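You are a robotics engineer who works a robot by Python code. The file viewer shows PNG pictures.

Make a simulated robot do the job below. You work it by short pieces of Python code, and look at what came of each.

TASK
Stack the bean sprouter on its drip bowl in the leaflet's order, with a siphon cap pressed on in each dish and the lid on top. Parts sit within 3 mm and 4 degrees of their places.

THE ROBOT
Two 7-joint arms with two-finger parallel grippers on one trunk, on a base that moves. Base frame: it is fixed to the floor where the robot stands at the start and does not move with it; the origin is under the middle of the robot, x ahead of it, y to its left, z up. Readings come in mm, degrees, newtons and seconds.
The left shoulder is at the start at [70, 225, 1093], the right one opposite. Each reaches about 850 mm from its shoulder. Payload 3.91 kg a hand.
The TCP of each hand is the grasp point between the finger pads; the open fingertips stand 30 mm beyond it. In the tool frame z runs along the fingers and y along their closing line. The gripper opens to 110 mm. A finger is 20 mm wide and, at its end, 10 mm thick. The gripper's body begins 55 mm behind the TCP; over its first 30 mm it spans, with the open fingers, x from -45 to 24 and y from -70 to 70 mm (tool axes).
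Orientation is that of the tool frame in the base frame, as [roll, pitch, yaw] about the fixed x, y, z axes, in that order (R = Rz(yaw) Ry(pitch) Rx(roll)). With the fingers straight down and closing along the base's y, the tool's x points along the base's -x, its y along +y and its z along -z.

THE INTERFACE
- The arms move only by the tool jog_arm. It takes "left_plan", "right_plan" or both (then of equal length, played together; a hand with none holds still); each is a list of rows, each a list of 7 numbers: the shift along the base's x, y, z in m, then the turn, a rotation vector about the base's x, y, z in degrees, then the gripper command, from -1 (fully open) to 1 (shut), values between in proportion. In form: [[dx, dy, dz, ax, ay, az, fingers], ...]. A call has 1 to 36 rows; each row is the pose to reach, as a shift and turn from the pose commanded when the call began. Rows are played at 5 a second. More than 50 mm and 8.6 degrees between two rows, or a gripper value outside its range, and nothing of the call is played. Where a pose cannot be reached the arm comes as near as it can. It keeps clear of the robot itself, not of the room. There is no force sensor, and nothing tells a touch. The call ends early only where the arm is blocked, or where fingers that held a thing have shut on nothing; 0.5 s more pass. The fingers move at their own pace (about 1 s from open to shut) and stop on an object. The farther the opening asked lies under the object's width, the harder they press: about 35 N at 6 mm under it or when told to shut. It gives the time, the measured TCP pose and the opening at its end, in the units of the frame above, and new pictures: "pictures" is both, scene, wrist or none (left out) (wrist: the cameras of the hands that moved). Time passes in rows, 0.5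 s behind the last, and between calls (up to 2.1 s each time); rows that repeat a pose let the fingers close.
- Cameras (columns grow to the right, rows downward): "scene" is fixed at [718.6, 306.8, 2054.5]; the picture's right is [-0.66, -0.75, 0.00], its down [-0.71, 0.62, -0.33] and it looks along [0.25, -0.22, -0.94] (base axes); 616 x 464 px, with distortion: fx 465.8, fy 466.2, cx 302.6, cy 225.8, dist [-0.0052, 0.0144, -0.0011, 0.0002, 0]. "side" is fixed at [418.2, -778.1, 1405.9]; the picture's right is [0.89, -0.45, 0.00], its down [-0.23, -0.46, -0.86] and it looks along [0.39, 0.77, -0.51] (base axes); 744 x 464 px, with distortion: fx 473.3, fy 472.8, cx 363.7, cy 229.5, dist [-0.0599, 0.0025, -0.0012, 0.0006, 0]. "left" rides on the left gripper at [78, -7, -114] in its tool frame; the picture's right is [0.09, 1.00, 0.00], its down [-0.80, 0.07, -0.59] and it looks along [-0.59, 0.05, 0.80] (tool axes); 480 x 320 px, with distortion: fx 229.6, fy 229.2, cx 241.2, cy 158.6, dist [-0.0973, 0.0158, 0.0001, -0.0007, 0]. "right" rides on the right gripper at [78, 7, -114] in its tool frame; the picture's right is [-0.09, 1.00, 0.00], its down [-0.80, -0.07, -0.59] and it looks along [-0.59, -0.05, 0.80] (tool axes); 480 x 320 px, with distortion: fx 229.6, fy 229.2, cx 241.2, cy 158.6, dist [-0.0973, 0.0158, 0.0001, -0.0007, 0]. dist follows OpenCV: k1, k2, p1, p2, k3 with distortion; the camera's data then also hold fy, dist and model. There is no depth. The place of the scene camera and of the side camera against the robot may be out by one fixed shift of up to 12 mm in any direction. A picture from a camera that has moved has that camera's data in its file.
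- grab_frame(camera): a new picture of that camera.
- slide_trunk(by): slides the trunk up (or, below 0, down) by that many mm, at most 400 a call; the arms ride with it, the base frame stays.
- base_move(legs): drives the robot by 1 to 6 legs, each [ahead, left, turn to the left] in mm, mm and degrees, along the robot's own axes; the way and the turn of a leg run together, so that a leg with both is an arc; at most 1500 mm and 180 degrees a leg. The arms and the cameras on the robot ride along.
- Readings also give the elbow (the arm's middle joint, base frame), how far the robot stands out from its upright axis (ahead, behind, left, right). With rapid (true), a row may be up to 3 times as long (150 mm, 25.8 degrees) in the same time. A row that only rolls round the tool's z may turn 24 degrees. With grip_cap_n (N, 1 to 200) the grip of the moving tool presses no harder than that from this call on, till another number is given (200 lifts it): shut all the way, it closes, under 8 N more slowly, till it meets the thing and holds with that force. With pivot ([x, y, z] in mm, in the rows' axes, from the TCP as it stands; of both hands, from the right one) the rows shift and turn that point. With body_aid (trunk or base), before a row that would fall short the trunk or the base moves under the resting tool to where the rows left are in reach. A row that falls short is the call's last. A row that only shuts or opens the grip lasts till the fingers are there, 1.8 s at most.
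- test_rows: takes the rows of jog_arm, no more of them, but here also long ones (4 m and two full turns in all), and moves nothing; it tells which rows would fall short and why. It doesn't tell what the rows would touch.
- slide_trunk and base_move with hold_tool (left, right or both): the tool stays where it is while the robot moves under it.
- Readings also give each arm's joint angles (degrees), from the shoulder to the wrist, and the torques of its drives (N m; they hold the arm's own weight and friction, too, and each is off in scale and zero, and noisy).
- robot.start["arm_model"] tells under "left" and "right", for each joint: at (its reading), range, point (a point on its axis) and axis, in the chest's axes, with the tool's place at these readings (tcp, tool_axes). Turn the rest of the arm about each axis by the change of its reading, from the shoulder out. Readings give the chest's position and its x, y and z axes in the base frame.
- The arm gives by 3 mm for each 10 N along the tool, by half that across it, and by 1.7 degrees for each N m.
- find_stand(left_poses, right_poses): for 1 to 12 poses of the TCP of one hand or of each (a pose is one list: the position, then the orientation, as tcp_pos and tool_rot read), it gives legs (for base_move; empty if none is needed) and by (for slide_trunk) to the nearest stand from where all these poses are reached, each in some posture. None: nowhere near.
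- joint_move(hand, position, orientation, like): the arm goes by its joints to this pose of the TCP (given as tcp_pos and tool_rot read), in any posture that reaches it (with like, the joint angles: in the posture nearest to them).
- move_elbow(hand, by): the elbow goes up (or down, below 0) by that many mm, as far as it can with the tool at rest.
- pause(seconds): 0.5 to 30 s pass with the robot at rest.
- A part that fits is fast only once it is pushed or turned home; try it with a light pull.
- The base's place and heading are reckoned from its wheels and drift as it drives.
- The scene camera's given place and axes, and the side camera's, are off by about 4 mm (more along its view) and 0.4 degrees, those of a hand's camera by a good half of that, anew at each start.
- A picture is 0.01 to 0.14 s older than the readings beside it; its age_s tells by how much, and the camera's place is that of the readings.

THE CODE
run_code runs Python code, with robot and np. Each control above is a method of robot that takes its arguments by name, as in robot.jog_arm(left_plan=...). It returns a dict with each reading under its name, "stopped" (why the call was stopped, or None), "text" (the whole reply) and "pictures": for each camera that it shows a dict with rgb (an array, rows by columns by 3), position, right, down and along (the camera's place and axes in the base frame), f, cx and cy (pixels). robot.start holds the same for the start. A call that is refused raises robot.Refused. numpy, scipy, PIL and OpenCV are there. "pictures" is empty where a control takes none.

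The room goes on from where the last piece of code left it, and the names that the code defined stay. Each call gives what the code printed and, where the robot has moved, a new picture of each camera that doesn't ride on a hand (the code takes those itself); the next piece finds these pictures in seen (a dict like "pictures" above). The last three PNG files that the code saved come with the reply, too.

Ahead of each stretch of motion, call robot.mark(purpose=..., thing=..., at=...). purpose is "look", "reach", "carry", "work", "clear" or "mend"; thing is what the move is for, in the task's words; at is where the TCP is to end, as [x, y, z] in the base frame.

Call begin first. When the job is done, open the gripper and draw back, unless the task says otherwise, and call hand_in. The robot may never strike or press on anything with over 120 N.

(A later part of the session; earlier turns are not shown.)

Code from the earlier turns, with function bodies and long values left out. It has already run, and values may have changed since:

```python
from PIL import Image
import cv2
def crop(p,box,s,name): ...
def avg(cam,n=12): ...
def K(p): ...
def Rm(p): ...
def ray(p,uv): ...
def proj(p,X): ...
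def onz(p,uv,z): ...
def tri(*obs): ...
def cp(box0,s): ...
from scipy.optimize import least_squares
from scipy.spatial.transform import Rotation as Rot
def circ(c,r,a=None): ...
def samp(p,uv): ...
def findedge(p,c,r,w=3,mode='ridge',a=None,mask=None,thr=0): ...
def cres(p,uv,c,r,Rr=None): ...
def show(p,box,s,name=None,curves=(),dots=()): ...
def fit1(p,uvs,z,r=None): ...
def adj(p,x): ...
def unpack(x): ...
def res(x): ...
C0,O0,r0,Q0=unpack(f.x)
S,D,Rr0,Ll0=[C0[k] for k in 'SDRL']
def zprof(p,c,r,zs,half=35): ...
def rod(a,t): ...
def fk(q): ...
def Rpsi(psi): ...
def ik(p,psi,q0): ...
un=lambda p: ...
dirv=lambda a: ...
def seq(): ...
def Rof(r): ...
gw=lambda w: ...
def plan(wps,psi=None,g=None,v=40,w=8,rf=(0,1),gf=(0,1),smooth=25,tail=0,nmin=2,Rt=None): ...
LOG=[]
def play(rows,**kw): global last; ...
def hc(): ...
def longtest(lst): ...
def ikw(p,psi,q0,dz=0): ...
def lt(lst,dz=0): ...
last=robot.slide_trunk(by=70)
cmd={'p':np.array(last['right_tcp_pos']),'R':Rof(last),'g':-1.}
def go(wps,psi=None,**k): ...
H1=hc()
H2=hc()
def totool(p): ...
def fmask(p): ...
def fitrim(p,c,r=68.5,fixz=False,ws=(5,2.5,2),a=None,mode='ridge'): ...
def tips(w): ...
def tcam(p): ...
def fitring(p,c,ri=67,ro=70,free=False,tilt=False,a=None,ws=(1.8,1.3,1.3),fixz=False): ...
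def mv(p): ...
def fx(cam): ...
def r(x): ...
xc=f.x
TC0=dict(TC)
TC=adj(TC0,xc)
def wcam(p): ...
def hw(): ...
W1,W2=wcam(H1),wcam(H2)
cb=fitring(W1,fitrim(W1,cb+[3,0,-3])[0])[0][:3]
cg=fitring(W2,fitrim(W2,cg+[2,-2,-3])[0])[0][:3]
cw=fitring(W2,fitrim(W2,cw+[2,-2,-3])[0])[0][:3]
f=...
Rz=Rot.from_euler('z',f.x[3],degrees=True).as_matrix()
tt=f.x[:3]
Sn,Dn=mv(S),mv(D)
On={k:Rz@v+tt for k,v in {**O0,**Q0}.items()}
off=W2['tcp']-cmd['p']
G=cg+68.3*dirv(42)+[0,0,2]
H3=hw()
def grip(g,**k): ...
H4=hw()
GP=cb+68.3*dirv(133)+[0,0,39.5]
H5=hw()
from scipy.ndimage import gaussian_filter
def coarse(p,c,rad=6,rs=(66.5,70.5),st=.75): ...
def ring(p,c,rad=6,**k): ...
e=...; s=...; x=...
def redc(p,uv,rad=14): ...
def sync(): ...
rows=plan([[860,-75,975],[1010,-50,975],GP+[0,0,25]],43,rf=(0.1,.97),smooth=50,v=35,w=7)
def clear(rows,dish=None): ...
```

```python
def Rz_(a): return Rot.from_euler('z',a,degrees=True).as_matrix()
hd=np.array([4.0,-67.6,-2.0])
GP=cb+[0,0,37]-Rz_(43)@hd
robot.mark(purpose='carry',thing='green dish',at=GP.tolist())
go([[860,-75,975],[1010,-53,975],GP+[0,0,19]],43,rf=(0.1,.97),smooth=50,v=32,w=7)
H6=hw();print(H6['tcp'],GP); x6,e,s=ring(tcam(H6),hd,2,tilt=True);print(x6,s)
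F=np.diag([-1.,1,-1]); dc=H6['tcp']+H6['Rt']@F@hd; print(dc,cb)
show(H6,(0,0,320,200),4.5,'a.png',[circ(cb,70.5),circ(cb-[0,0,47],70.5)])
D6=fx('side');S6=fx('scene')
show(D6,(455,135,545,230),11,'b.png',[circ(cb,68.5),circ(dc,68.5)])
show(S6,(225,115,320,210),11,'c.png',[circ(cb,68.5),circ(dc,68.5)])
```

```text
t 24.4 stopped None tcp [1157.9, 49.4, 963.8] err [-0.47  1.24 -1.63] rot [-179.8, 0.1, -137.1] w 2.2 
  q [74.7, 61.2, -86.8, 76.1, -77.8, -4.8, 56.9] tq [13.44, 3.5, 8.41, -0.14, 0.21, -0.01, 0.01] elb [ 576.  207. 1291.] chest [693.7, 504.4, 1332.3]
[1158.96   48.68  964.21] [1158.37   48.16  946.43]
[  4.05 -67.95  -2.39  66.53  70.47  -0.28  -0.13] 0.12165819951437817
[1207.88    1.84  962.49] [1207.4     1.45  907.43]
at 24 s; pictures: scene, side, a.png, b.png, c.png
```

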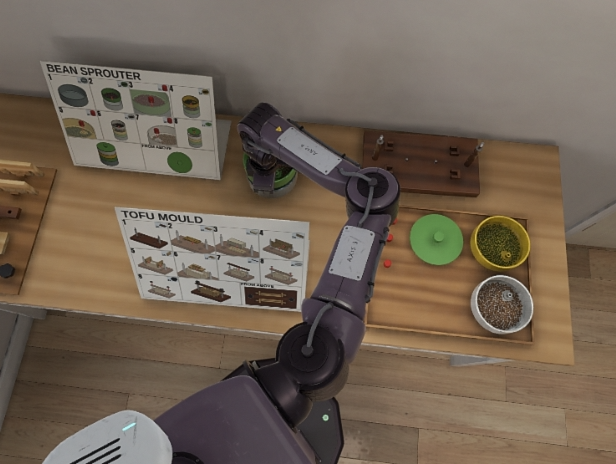

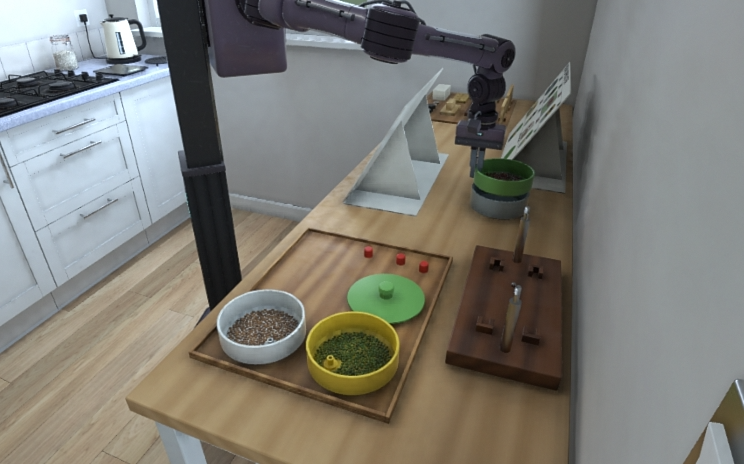

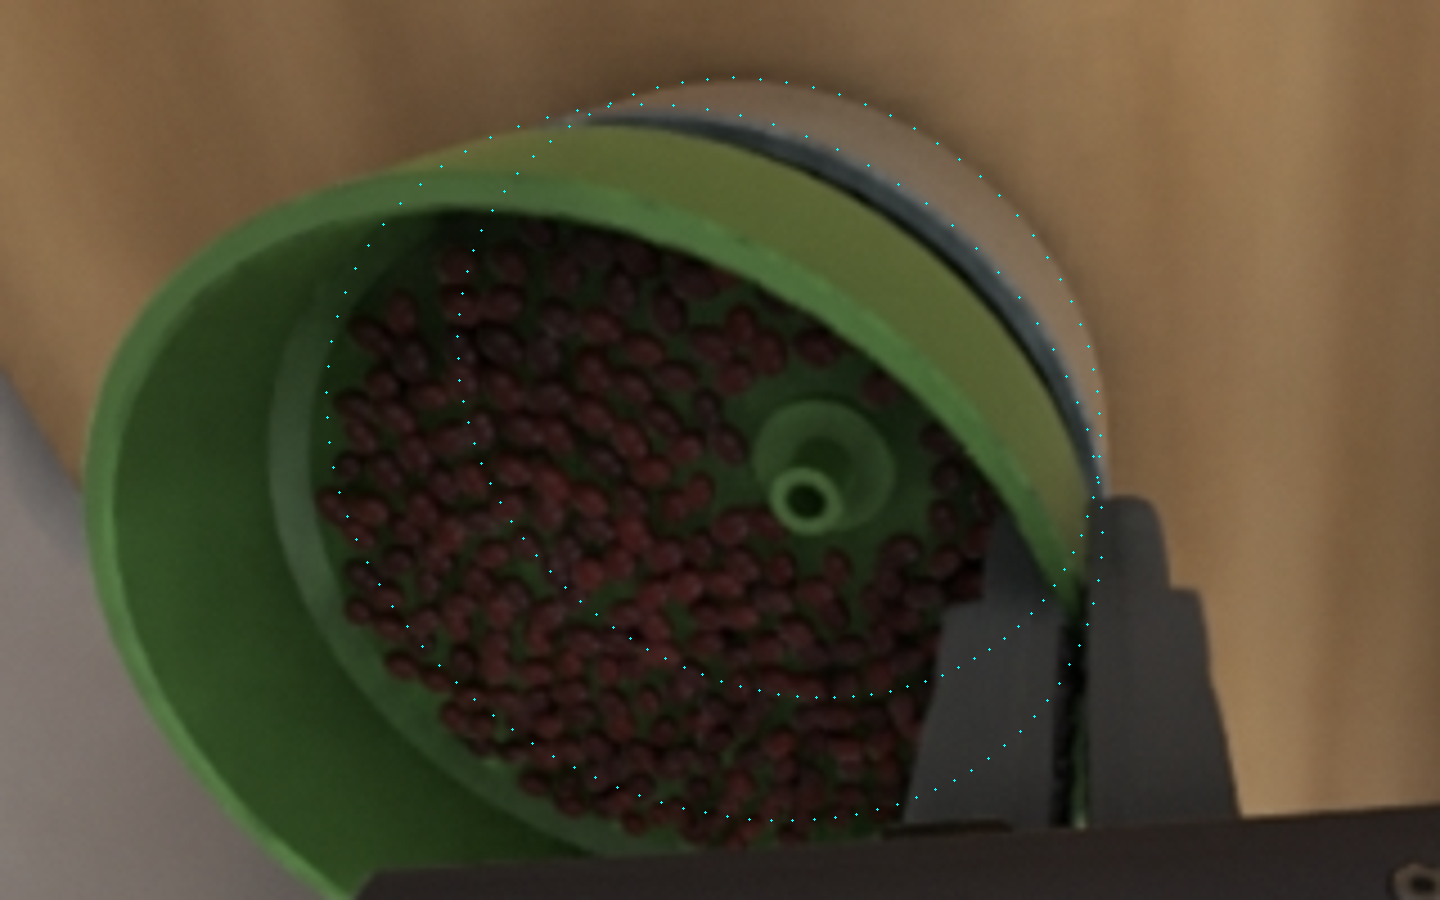

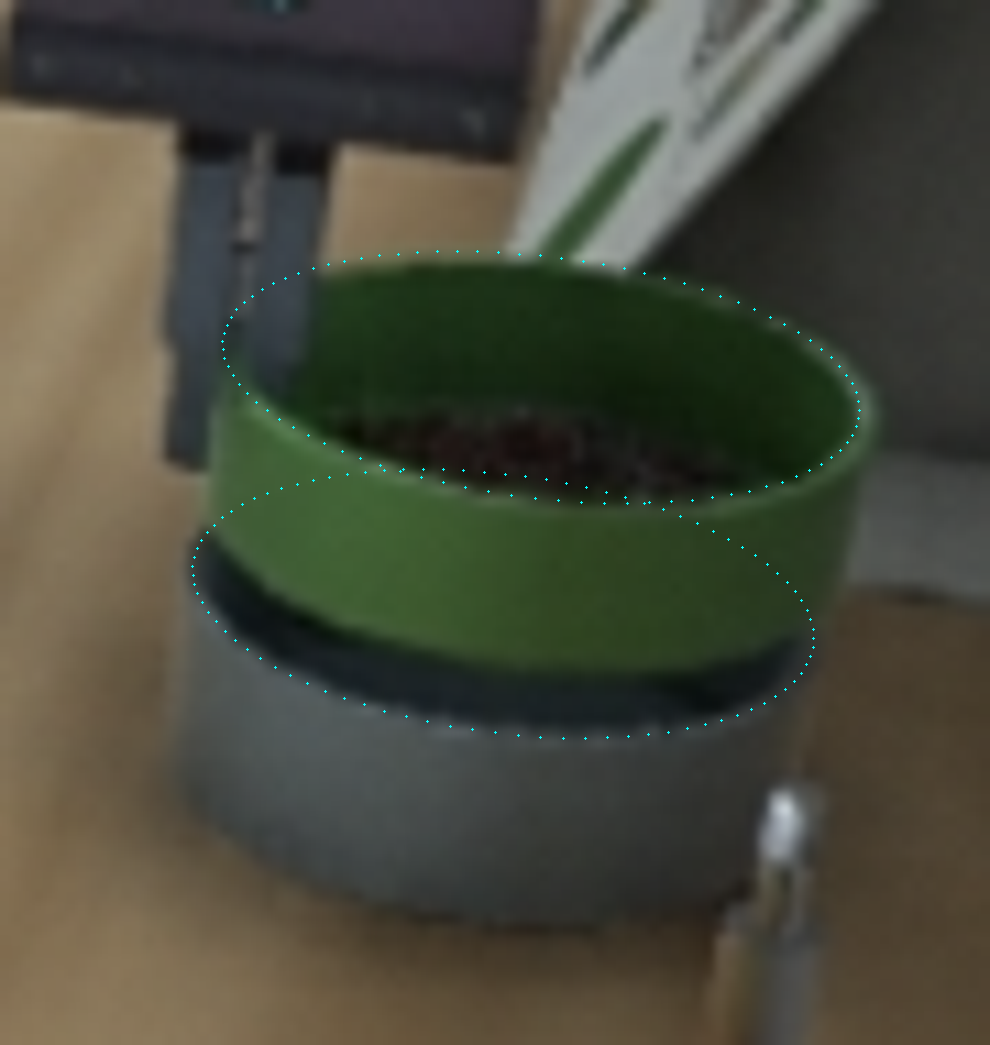

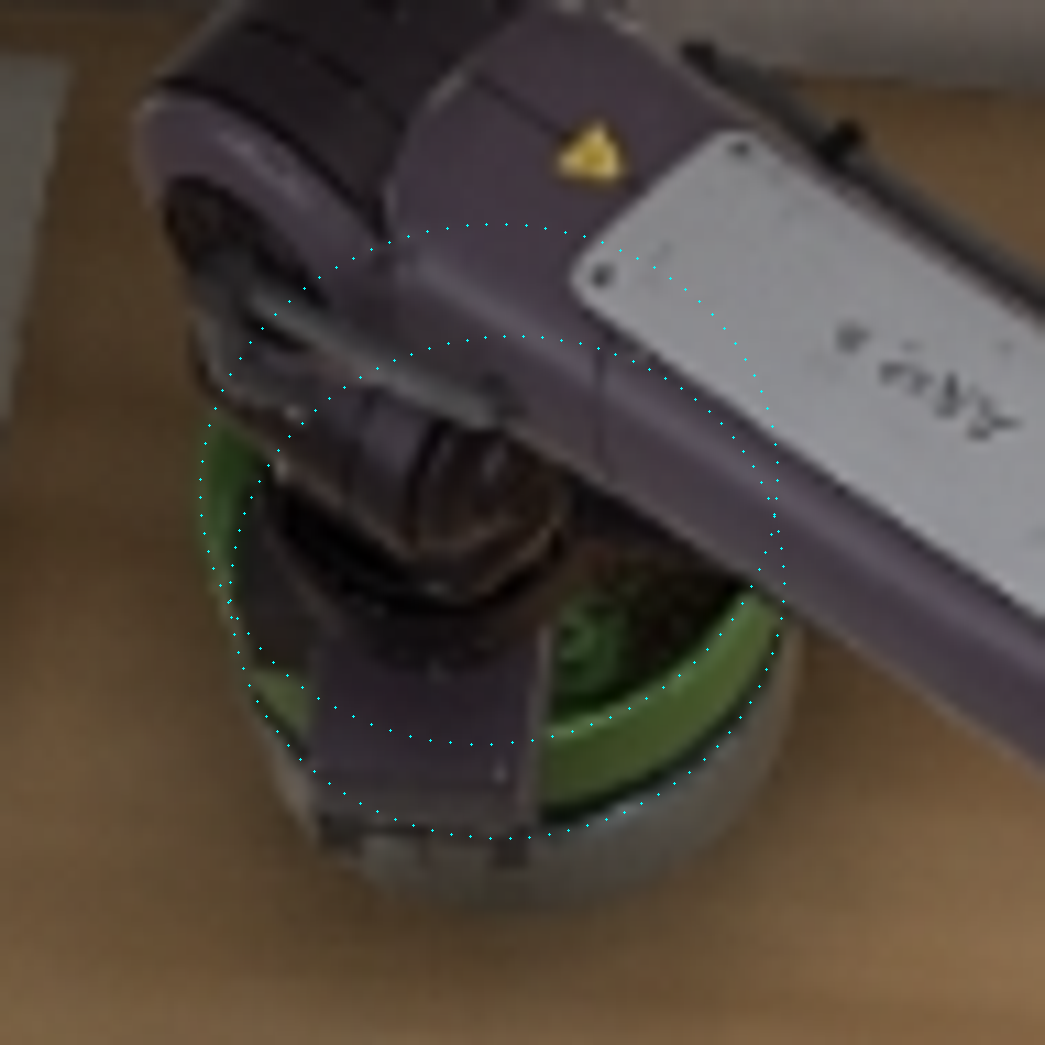

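```python
def fitfixed(obs,c,r=68.5,fixz=False):
    c=np.array(c,float)
    for it in range(2):
        es=[findedge(p,c,r,1.6,a=a,thr=2) for p,a in obs]
        f=least_squares(lambda x:np.concatenate([cres(p,e,x,r) for (p,a),e in zip(obs,es)]+[[(x[2]-c[2])*(100 if fixz else 0)]]),c,loss='cauchy',f_scale=.3);c=f.x
    return c
full=np.arange(0,360,4)
print('bowl fixed',fitfixed([(Sn,full),(Dn,full)],cb))
print('dish fixed',fitfixed([(S6,np.r_[20:60:3,150:195:3]),(D6,np.r_[150:450:4])],dc))
x,e,s=fitring(H6,cb,66.5,70.5,a=np.arange(150,235,1.),fixz=True);print(x,s)
eb2=findedge(H6,cb-[0,0,46],70.5,2.5,'edge',np.arange(150,240,1.));print(fit1(H6,eb2,cb[2]-46,70.5))
eb3=findedge(H6,dc-[0,0,37],70.5,2.5,'edge',np.arange(150,240,1.));print([fit1(H6,eb3,dc[2]-h,70.5) for h in(35,37,39)])
show(H6,(90,5,260,135),8,'a.png',[],[e,eb2,eb3])
```

```text
bowl fixed [1206.81    1.39  907.91]
dish fixed [1208.51    0.62  961.2 ]
[1208.52    2.66  907.43   66.29   70.71    0.      0.  ] 0.2553767095485078
(array([1207.26,    2.51,  861.43]), 70.5)
[(array([1207.8 ,    1.51,  927.49]), 70.5), (array([1208.26,    1.25,  925.49]), 70.5), (array([1208.71,    0.99,  923.49]), 70.5)]
at 24 s; pictures: a.png
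```

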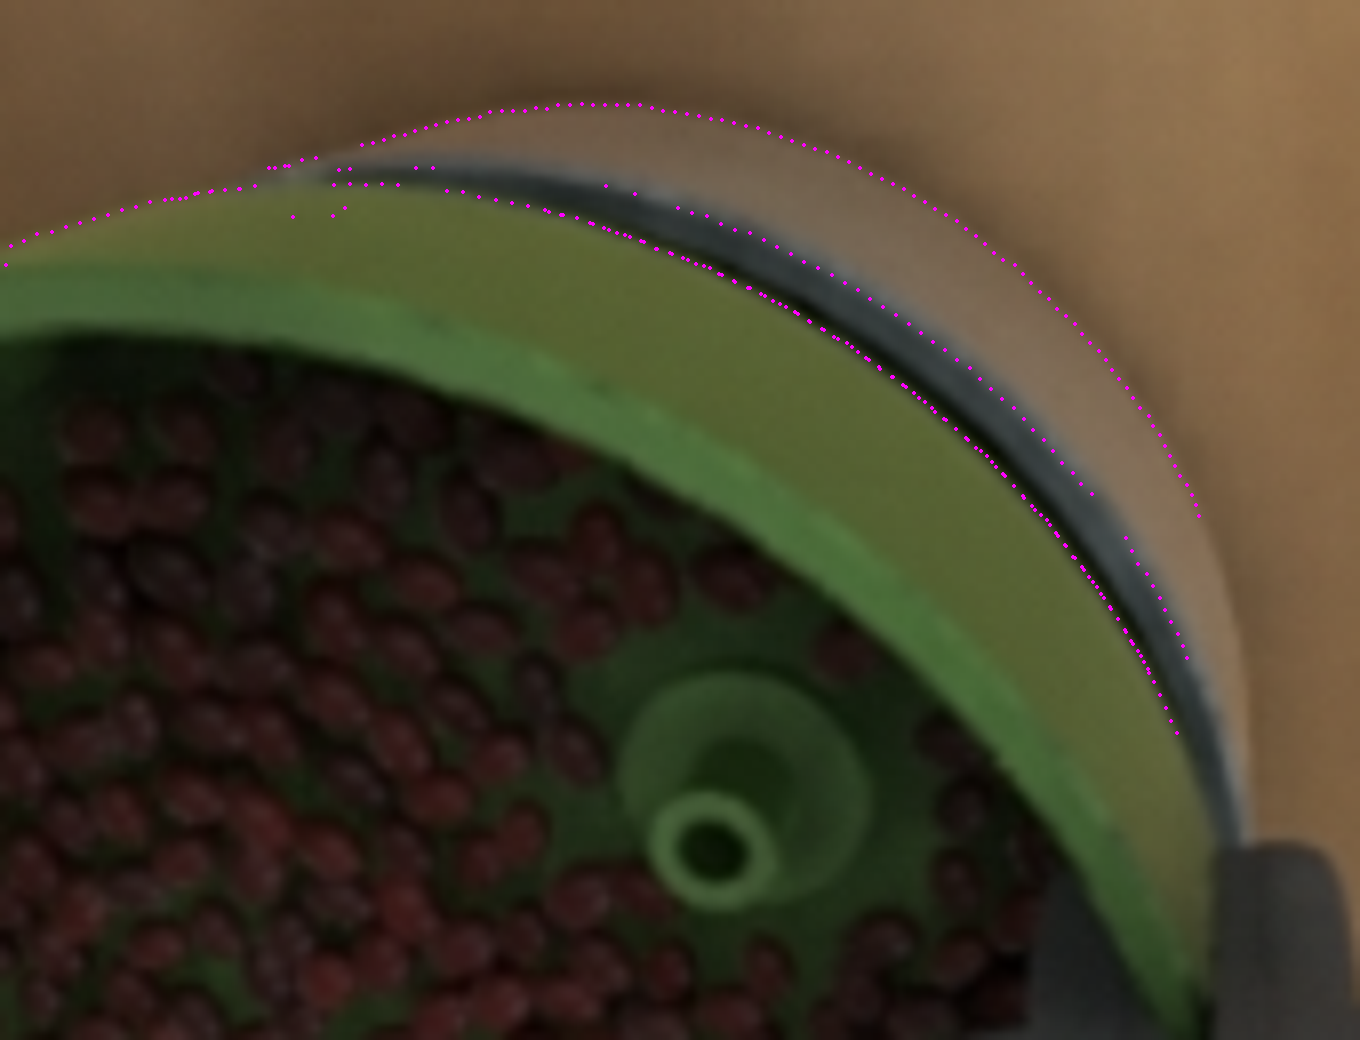

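```python
cmd['p']=H6['tcp'].copy()
go([cmd['p']+[-1.1,.9,-7],cmd['p']+[-1.1,.9,-19]],v=6,smooth=3)
H7=hw();print(H7['tcp']); x,e,s=ring(tcam(H7),hd,2,tilt=True);print(x,s)
dc=H7['tcp']+H7['Rt']@F@hd; print(dc,cb)
D7=fx('side');S7=fx('scene')
print('dish fixed',fitfixed([(S7,np.r_[20:60:3,150:195:3]),(D7,np.r_[150:450:4])],dc))
show(H7,(90,5,260,135),8,'a.png')
show(D7,(455,135,545,230),11,'b.png')
```

```text
t 25.7 stopped None tcp [1157.4, 51.3, 947.0] err [-0.46  1.72  1.79] rot [-179.9, 0.2, -137.2] w 2.2 
  q [72.7, 60.4, -87.2, 75.0, -75.6, -5.2, 56.5] tq [12.25, 3.7, 7.48, 0.28, 0.35, -0.12, 0.03] elb [ 578.  209. 1284.] chest [693.1, 503.6, 1332.7]
[1157.93   50.55  946.51]
[  4.07 -67.99  -2.41  66.52  70.48  -0.26  -0.22] 0.1726446431848282
[1206.81    3.68  944.66] [1207.4     1.45  907.43]
dish fixed [1206.51    1.93  944.08]
at 26 s; pictures: scene, side, a.png, b.png
```

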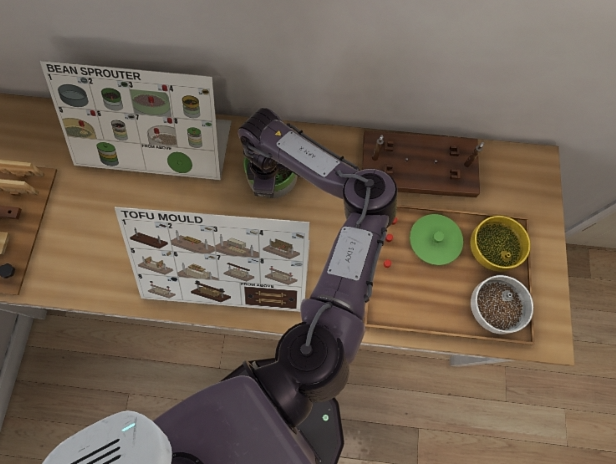

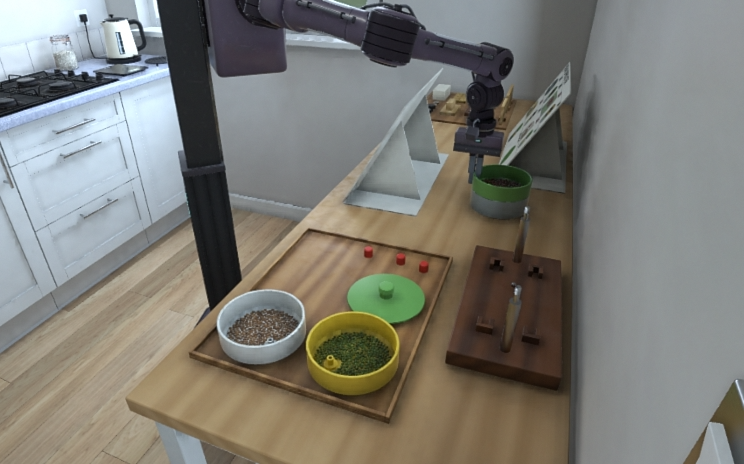

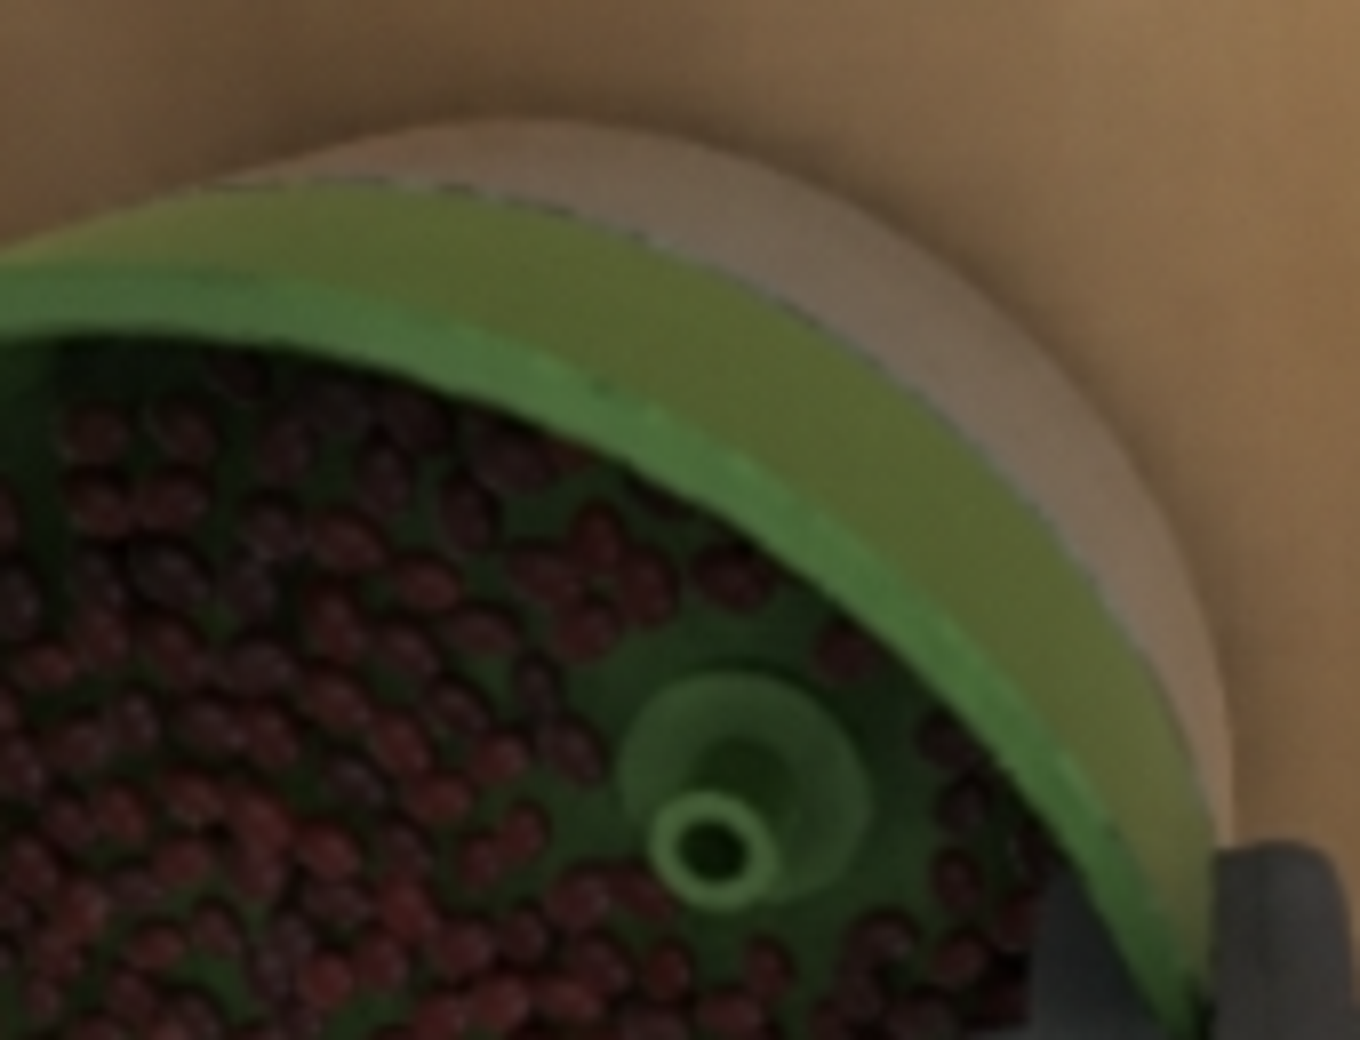

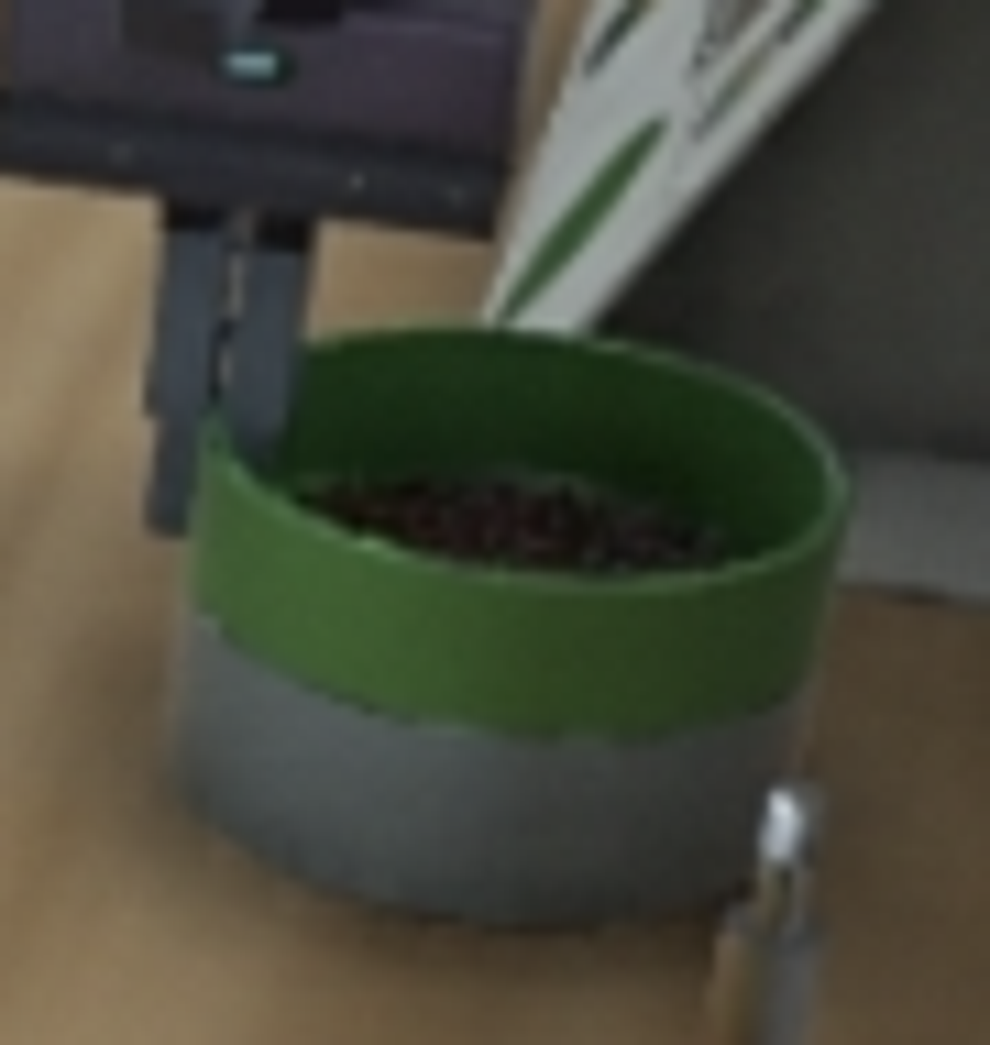

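```python
def darkc(p,uv,rad=4):
    im=p['rgb'].astype(float).mean(-1); uv=np.array(uv,float)
    yy,xx=np.mgrid[:im.shape[0],:im.shape[1]]
    for i in range(6):
        m=(xx-uv[0])**2+(yy-uv[1])**2<=rad**2; v=im[m]; lo,hi=v.min(),np.percentile(v,85); w=np.clip((lo+.7*(hi-lo)-v)/(.4*(hi-lo)),0,1); uv=np.array([(xx[m]*w).sum(),(yy[m]*w).sum()])/w.sum()
    return uv
uv=darkc(H7,cp((90,5),8)(713,851),6.5);sg=onz(H7,uv,dc[2]-21.5);d=sg-dc;print(sg,np.hypot(*d[:2]),np.degrees(np.arctan2(d[1],d[0])))
cmd['p']=H7['tcp']+[0,0,-1]
robot.mark(purpose='clear',thing='green dish',at=(cmd['p']+[0,0,45]).tolist())
grip(gw(26))
H8=hw()
c1=np.array([809,-53,899.])
robot.mark(purpose='reach',thing='siphon cap',at=c1.tolist())
go([cmd['p']+[0,0,52],[1020,-50,990],[880,-62,965],c1+[0,0,36]],10,g=gw(36),rf=(.15,.9),gf=(.25,1),smooth=18,v=35)
H9=hw();print(H9['tcp'])
show(H9,(160,50,320,180),8,'a.png',[circ([809,-53,881.5],9,np.arange(0,360,20)),circ([809,-53,864.5],9,np.arange(0,360,20))])
S9,D9=fx('scene'),fx('side');print('dish fixed',fitfixed([(S9,full),(D9,full)],dc))
```

```text
[1171.96   11.96  923.16] 35.82445473006525 166.64326901549947
t 26.7 stopped None tcp [1157.3, 49.4, 945.7] err [-0.63 -1.15  0.19] rot [-179.9, 0.2, -137.2] w 26.3 
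  q [72.6, 60.3, -87.3, 74.8, -75.5, -5.1, 56.4] tq [13.03, 4.71, 7.91, 0.09, 0.08, 0.05, -0.04] elb [ 578.  204. 1284.] chest [693.3, 503.4, 1332.6]
t 30.2 stopped None tcp [808.1, -54.5, 934.9] err [-0.9 -1.5 -0.1] rot [179.9, 0.2, -170.0] w 36.3 
  q [74.9, 121.6, -110.6, 111.0, -55.6, -3.8, 62.2] tq [-2.26, 5.29, 6.81, -0.4, 0.08, 0.12, -0.06] elb [ 366.    1. 1363.] chest [690.9, 503.8, 1331.2]
[808.54 -54.   935.06]
dish fixed [1207.02    1.38  944.29]
at 30 s; pictures: scene, side, a.png
```

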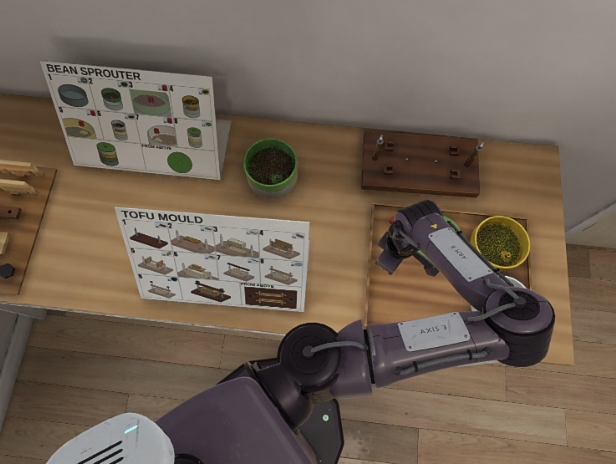

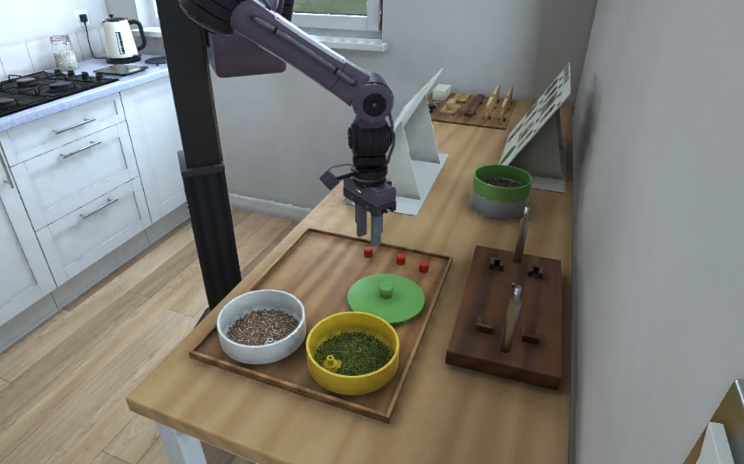

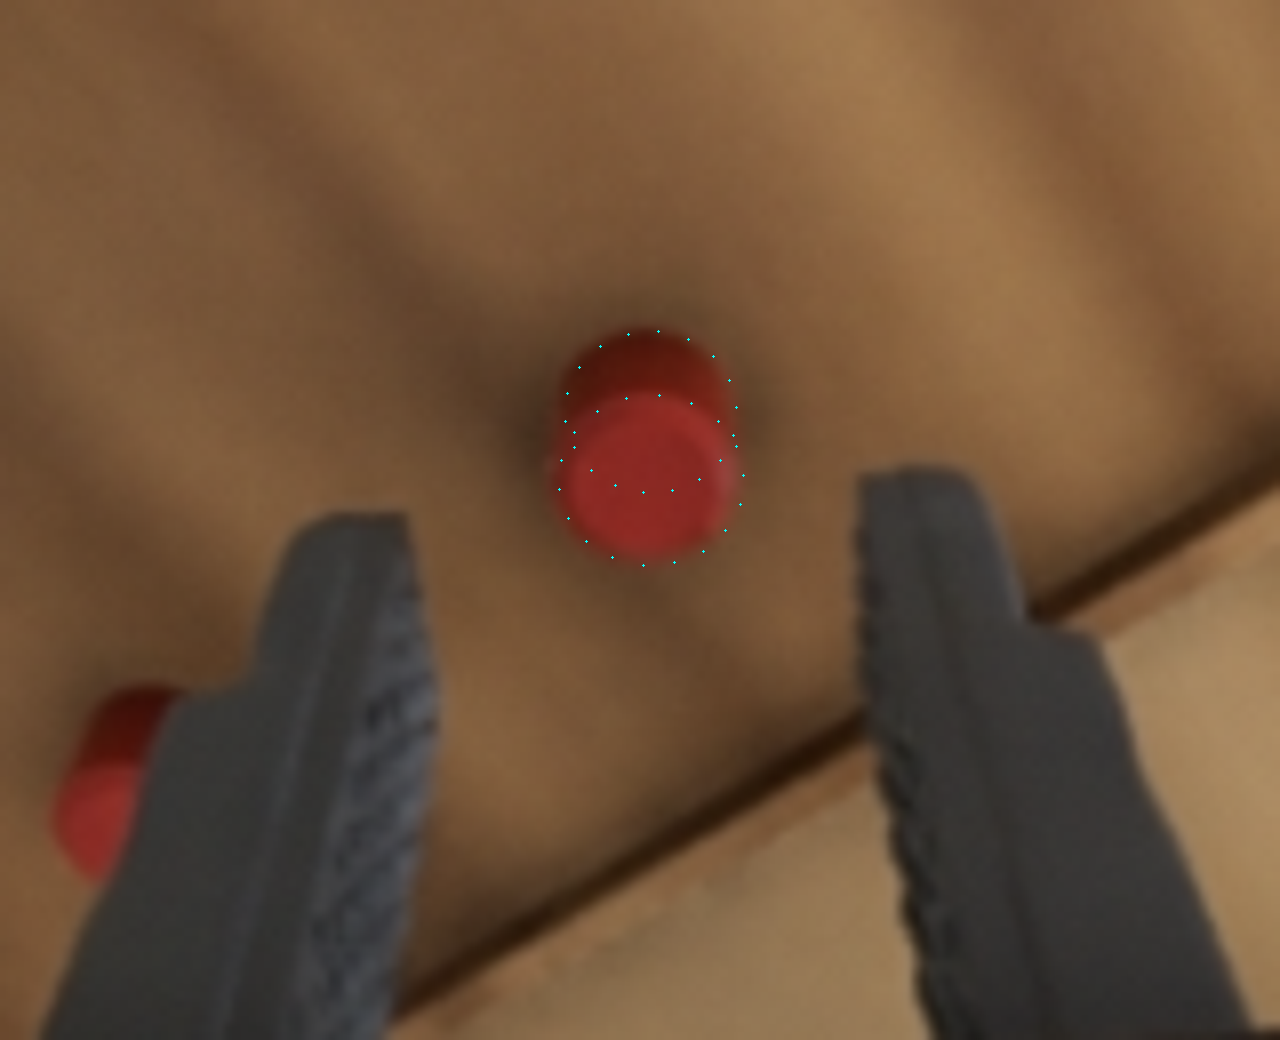

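```python
def redmap(p):
    im=p['rgb'].astype(float); return (im[...,0]-im[...,1]*1.0)/(im.sum(-1)+1)
def capcontour(p,uv0,thr=.33):
    m=cv2.resize(redmap(p),None,fx=6,fy=6,interpolation=cv2.INTER_CUBIC)>thr
    cs=cv2.findContours(m.astype(np.uint8),cv2.RETR_EXTERNAL,cv2.CHAIN_APPROX_NONE)[0]
    cs=[(c[:,0]+.5)/6-.5 for c in cs if len(c)>100]; return min(cs,key=lambda c:np.linalg.norm(c.mean(0)-uv0))
def capfit(p,c,h=17,r=9):
    c=np.array(c,float);ct=capcontour(p,proj(p,c))[::4]
    def rs(x):
        hull=cv2.convexHull(proj(p,np.r_[circ([x[0],x[1],c[2]],x[2]),circ([x[0],x[1],c[2]-x[3]],x[2])]).astype(np.float32)*100)
        return np.array([cv2.pointPolygonTest(hull,(float(u*100),float(v*100)),True)/100 for u,v in ct])
    x0=np.array([c[0],c[1],r,h])
    f=least_squares(lambda d:rs(x0+d-1),np.ones(4),diff_step=1e-2,loss='cauchy',f_scale=.4); return x0+f.x-1,np.median(abs(f.fun))
x,s=capfit(H9,[809,-53,881]);print(x,s)
cmd['p']=H9['tcp'].copy()
go([[x[0],x[1],899]],v=18)
H10=hw();print(H10['tcp'],capfit(tcam(H10),[0,0,881-H10['tcp'][2]]))
print(tri((H9,proj(H9,[*x[:2],881])),(H10,proj(H10,[*capfit(H10,[809,-53,881])[0][:2],881]))))
grip(1)
H11=hw();print(H11['tcp'])
a24=np.arange(0,360,15)
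cv=[circ([0,0,-18],9,a24),circ([0,0,-34.5],9,a24)]
Image.fromarray(np.hstack([show(tcam(H),(205,85,275,165),10,None,cv) for H in(H10,H11)])).save('a.png')
show(fx('side'),(340,215,400,275),14,'b.png')
```

```text
[808.97 -53.82   8.48  17.29] 0.137975646436369
t 31.4 stopped None tcp [809.6, -53.5, 900.7] err [0.63 0.32 1.7 ] rot [179.9, 0.2, -170.0] w 36.3 
  q [74.9, 116.8, -117.4, 107.4, -48.6, -4.6, 62.6] tq [-0.97, 4.73, 6.16, -0.37, 0.16, -0.06, 0.03] elb [ 367.   22. 1353.] chest [690.8, 503.9, 1331.2]
[810.08 -53.41 900.69] (array([-0.8 , -0.64,  8.81, 16.57]), np.float64(0.10488875516466789))
(array([806.89, -54.15, 885.58]), [0.2, 0.2])
t 32.3 stopped None tcp [809.8, -53.8, 900.7] err [0.83 0.02 1.7 ] rot [179.8, 0.2, -170.0] w 17.4 
  q [74.9, 116.7, -117.3, 107.3, -48.7, -4.5, 62.6] tq [-1.39, 5.1, 6.37, -0.02, 0.08, 0.04, -0.03] elb [ 367.   22. 1353.] chest [691.0, 503.7, 1331.2]
[810.28 -53.76 900.71]
at 32 s; pictures: scene, side, a.png, b.png
```

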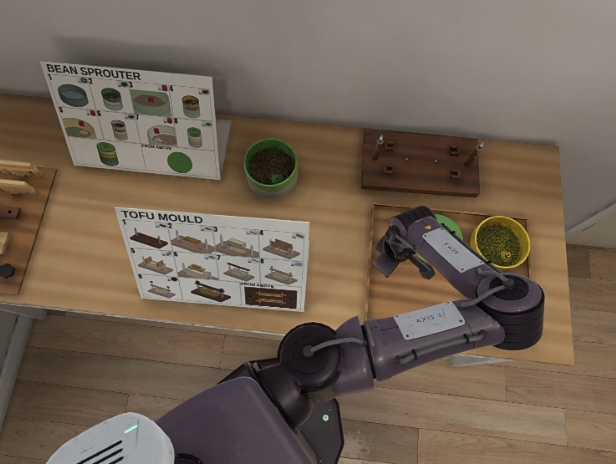

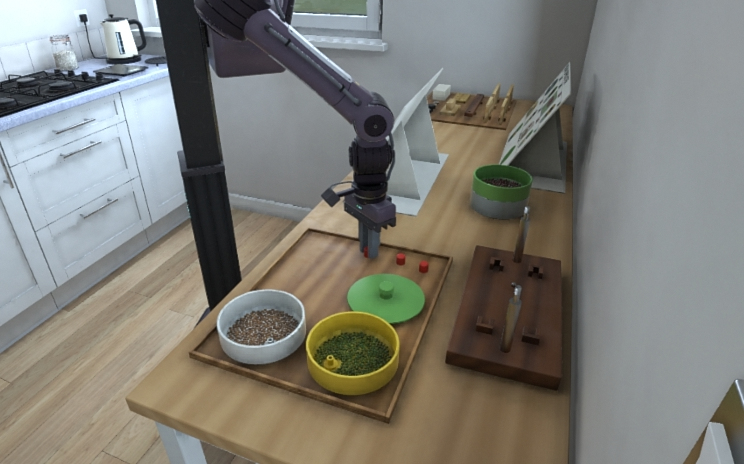

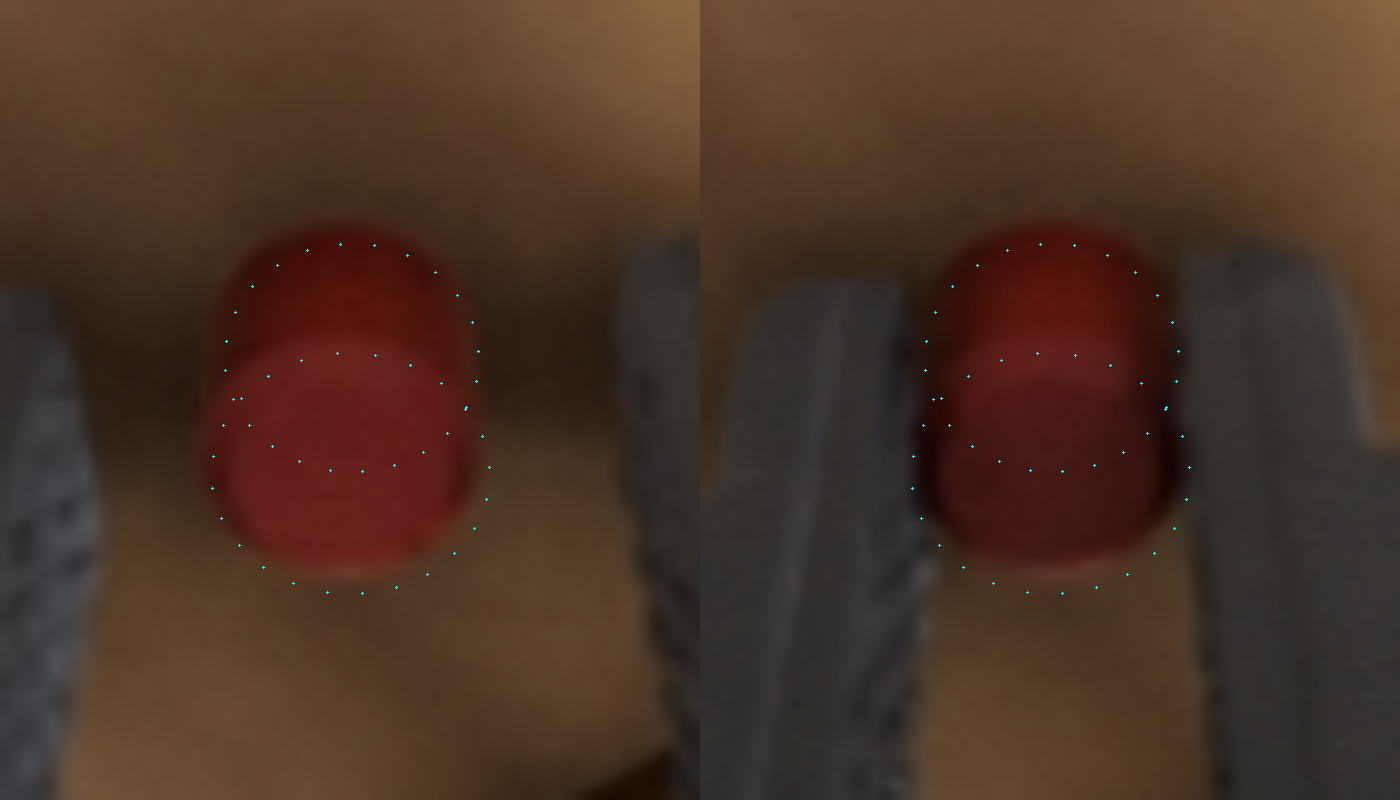

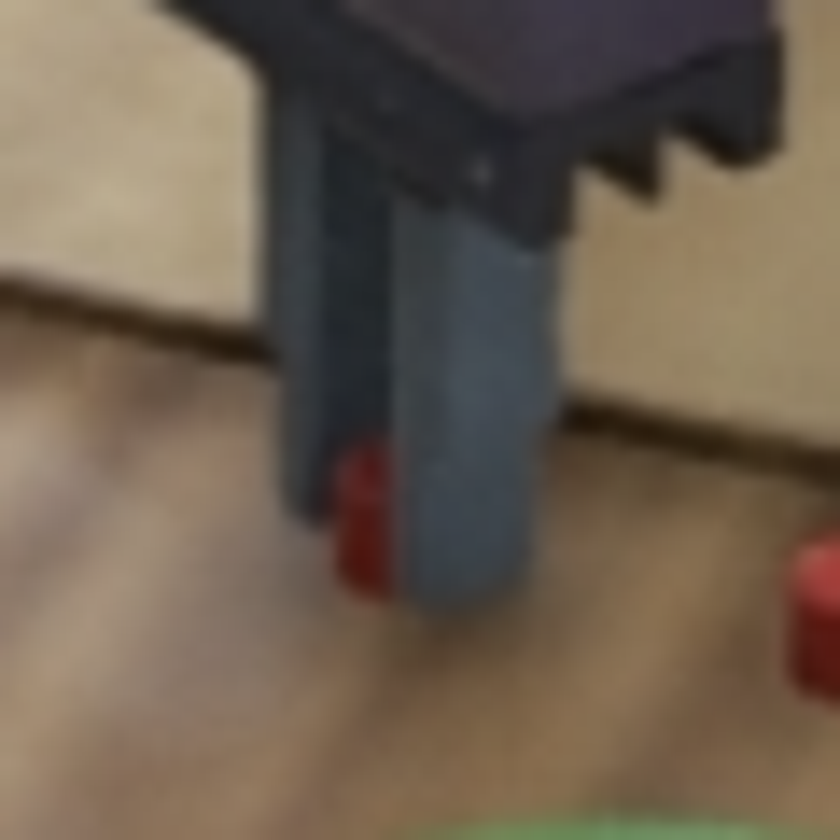

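```python
hcap=np.array([-.8,-.05,-36.3])
sg=np.array([1172.2,11,922.8])
T=sg-Rz_(10)@hcap
robot.mark(purpose='carry',thing='siphon cap',at=(T-[0,0,13]).tolist())
cmd['p']=H11['tcp'].copy()
go([cmd['p']+[0,0,35],[900,-62,975],[1020,-48,998],T+[0,0,34]],10,smooth=25,v=35)
H12=hw();print(H12['tcp'])
def tohand(H,X): return F@H['Rt'].T@(np.array(X)-H['tcp'])
def toworld(H,x): return H['tcp']+H['Rt']@F@np.array(x)
def siphon(H,dc,sg):
    x,e,s=ring(H,dc,3);print('rim',x,s)
    uv=darkc(H,proj(H,sg),5.5);S_=onz(H,uv,x[2]-21.5);d=S_-x[:3];print('siphon',S_,'r',np.hypot(*d[:2]),'ang',np.degrees(np.arctan2(d[1],d[0])))
    return x[:3],S_,e
dg=np.array([1207,2,944.3]);c_rim,S_,e=siphon(H12,dg,sg)
print('cap',toworld(H12,hcap),'delta',S_-toworld(H12,hcap))
show(H12,(100,0,380,190),5,'a.png',[circ(S_,5,a24),circ(S_-[0,0,13],10,a24)],[e])
cv=[circ(toworld(H12,hcap),8.8,a24),circ(toworld(H12,hcap+[0,0,16.6]),8.8,a24),circ(S_,5,a24),circ(S_-[0,0,13],10,a24)]
show(H12,(205,70,275,150),14,'b.png',cv)
```

```text
t 36.2 stopped None tcp [1171.3, 9.7, 990.3] err [-1.68 -1.49 -2.8 ] rot [-180.0, 0.3, -170.0] w 17.4 
  q [89.0, 59.9, -104.0, 69.8, -75.3, 4.5, 86.1] tq [13.69, 1.87, 7.72, -0.88, 0.06, 0.03, -0.06] elb [ 585.  214. 1326.] chest [693.0, 504.7, 1333.9]
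[1172.19   10.32  991.04]
rim [1207.11    2.55  944.75   66.48   70.52    0.      0.  ] 0.1883117880264371
siphon [1172.19   10.81  923.25] r 35.880695554686206 ang 166.68716943004245
cap [1171.61   10.15  954.73] delta [  0.58   0.66 -31.48]
at 36 s; pictures: scene, side, a.png, b.png
```

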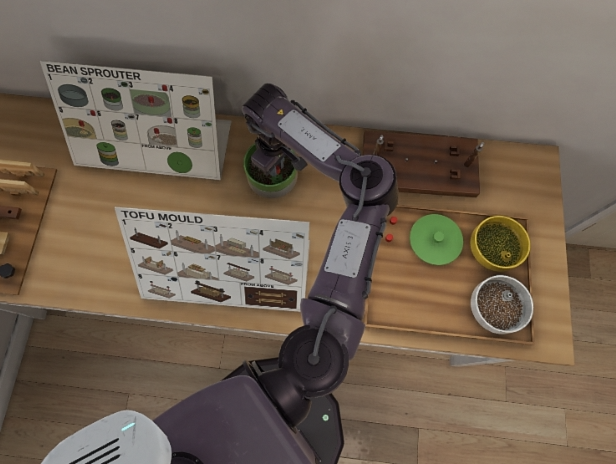

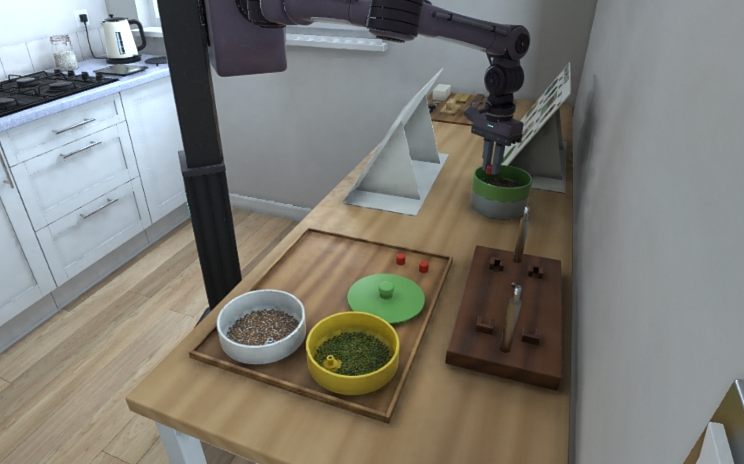

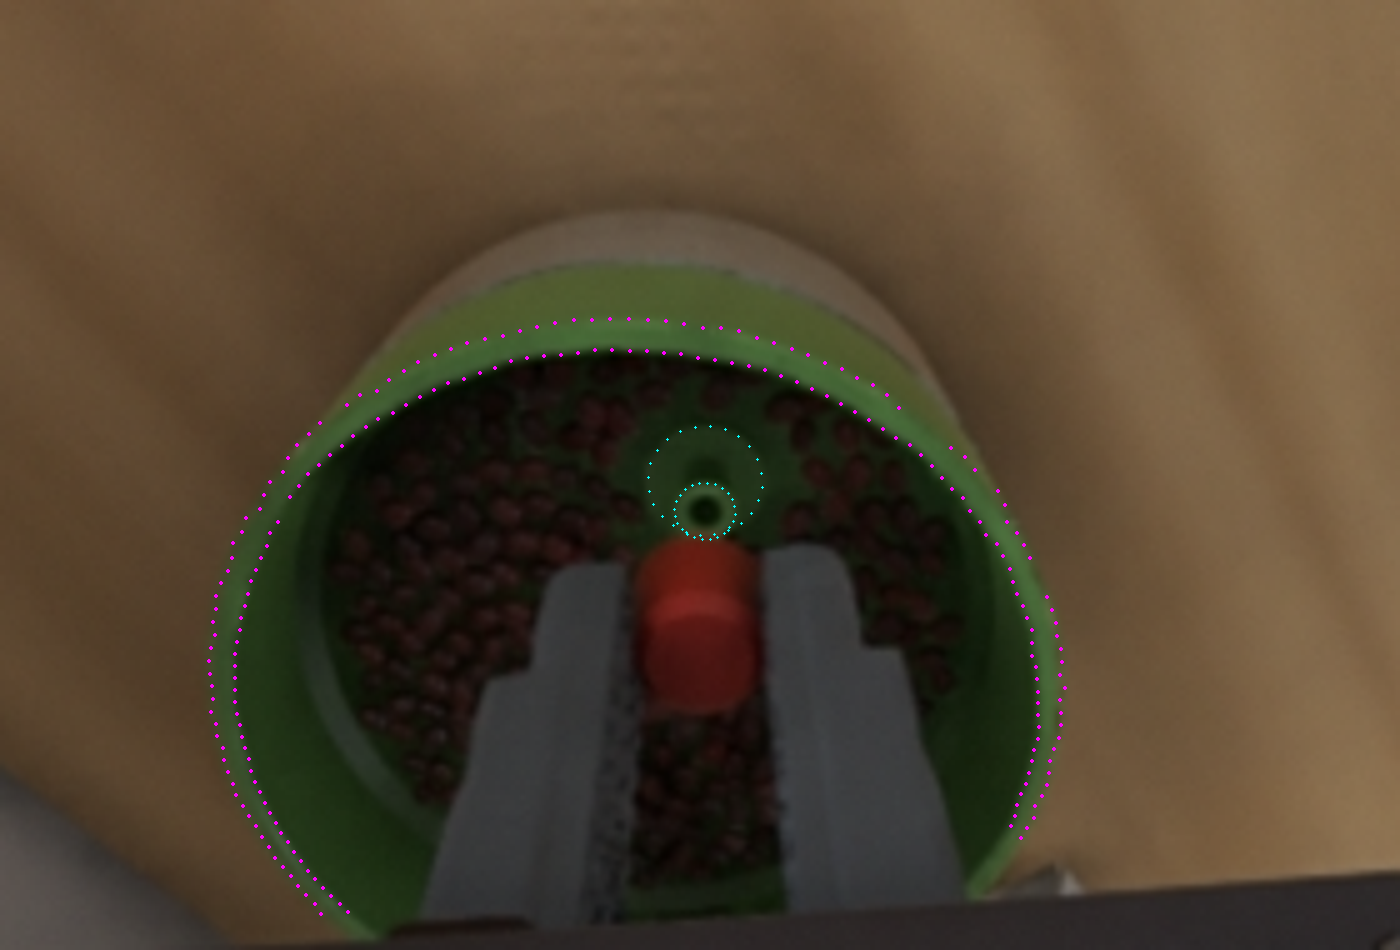

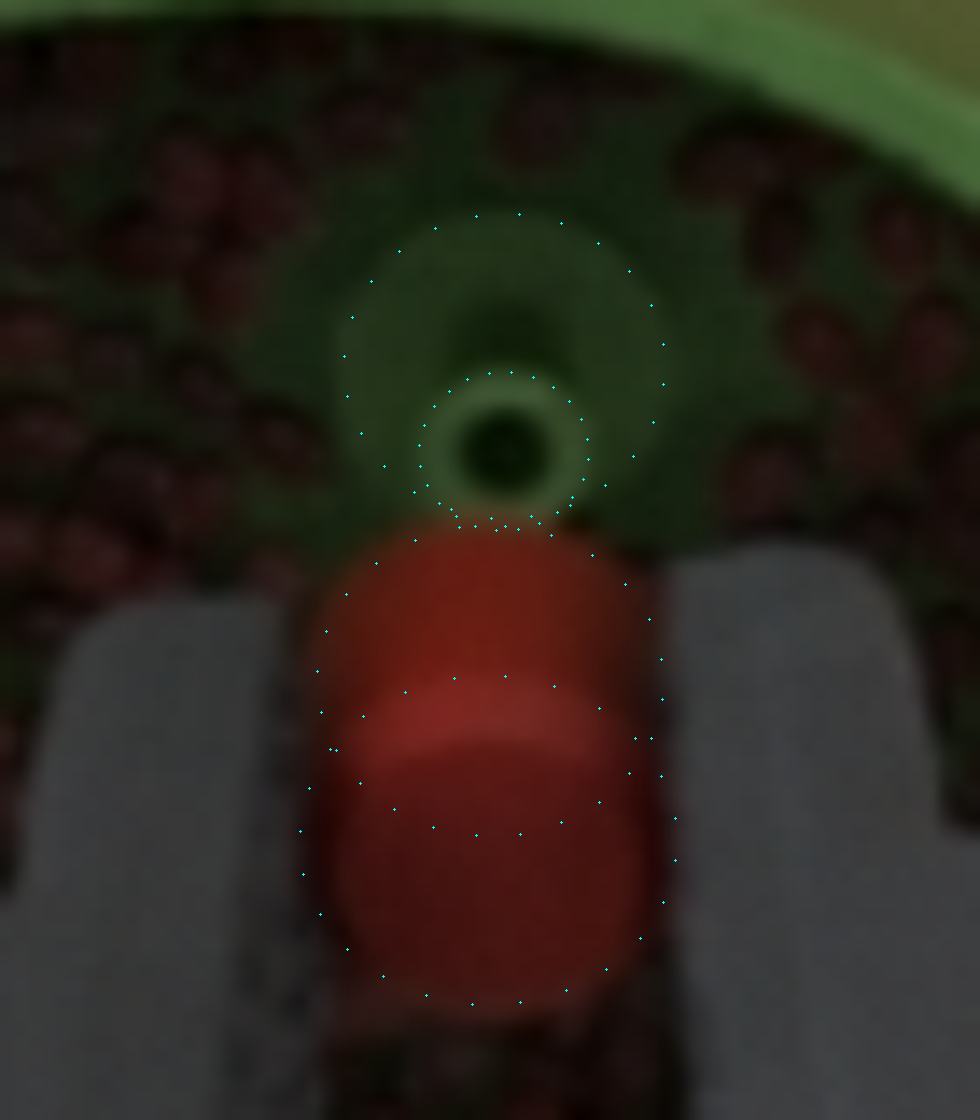

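```python
rel=S_-c_rim
cmd['p']=H12['tcp'].copy()
go([cmd['p']+[.4,.4,-29]],v=15)
def status(H,c_rim,rel,name=None):
    x,e,s=ring(H,c_rim,3); S2=x[:3]+rel; d=S2-toworld(H,hcap); print('tcp',H['tcp'],'rim',x[:3],round(s,2),'siphon-cap',d)
    q=dict(H);q['rgb']=(255*(H['rgb']/255.)**.65).astype(np.uint8)
    cv=[circ(toworld(H,hcap),8.8,a24),circ(toworld(H,hcap+[0,0,16.6]),8.8,a24),circ(S2-[0,0,13],10.3,a24)]
    return d,show(q,(205,80,275,155),10,name,cv)
H13=hw();d,im=status(H13,c_rim,rel,'a.png')
```

```text
t 37.0 stopped None tcp [1172.2, 11.7, 962.1] err [-0.39  0.98  0.06] rot [-180.0, 0.3, -170.0] w 17.4 
  q [85.4, 58.6, -104.2, 67.9, -71.7, 4.4, 85.8] tq [14.3, 2.66, 7.6, -0.88, 0.14, -0.04, -0.01] elb [ 587.  214. 1315.] chest [693.4, 504.5, 1333.9]
tcp [1172.9    11.24  962.43] rim [1207.5     2.72  944.45] 0.19 siphon-cap [ 0.28 -0.08 -3.17]
at 37 s; pictures: scene, side, a.png
```

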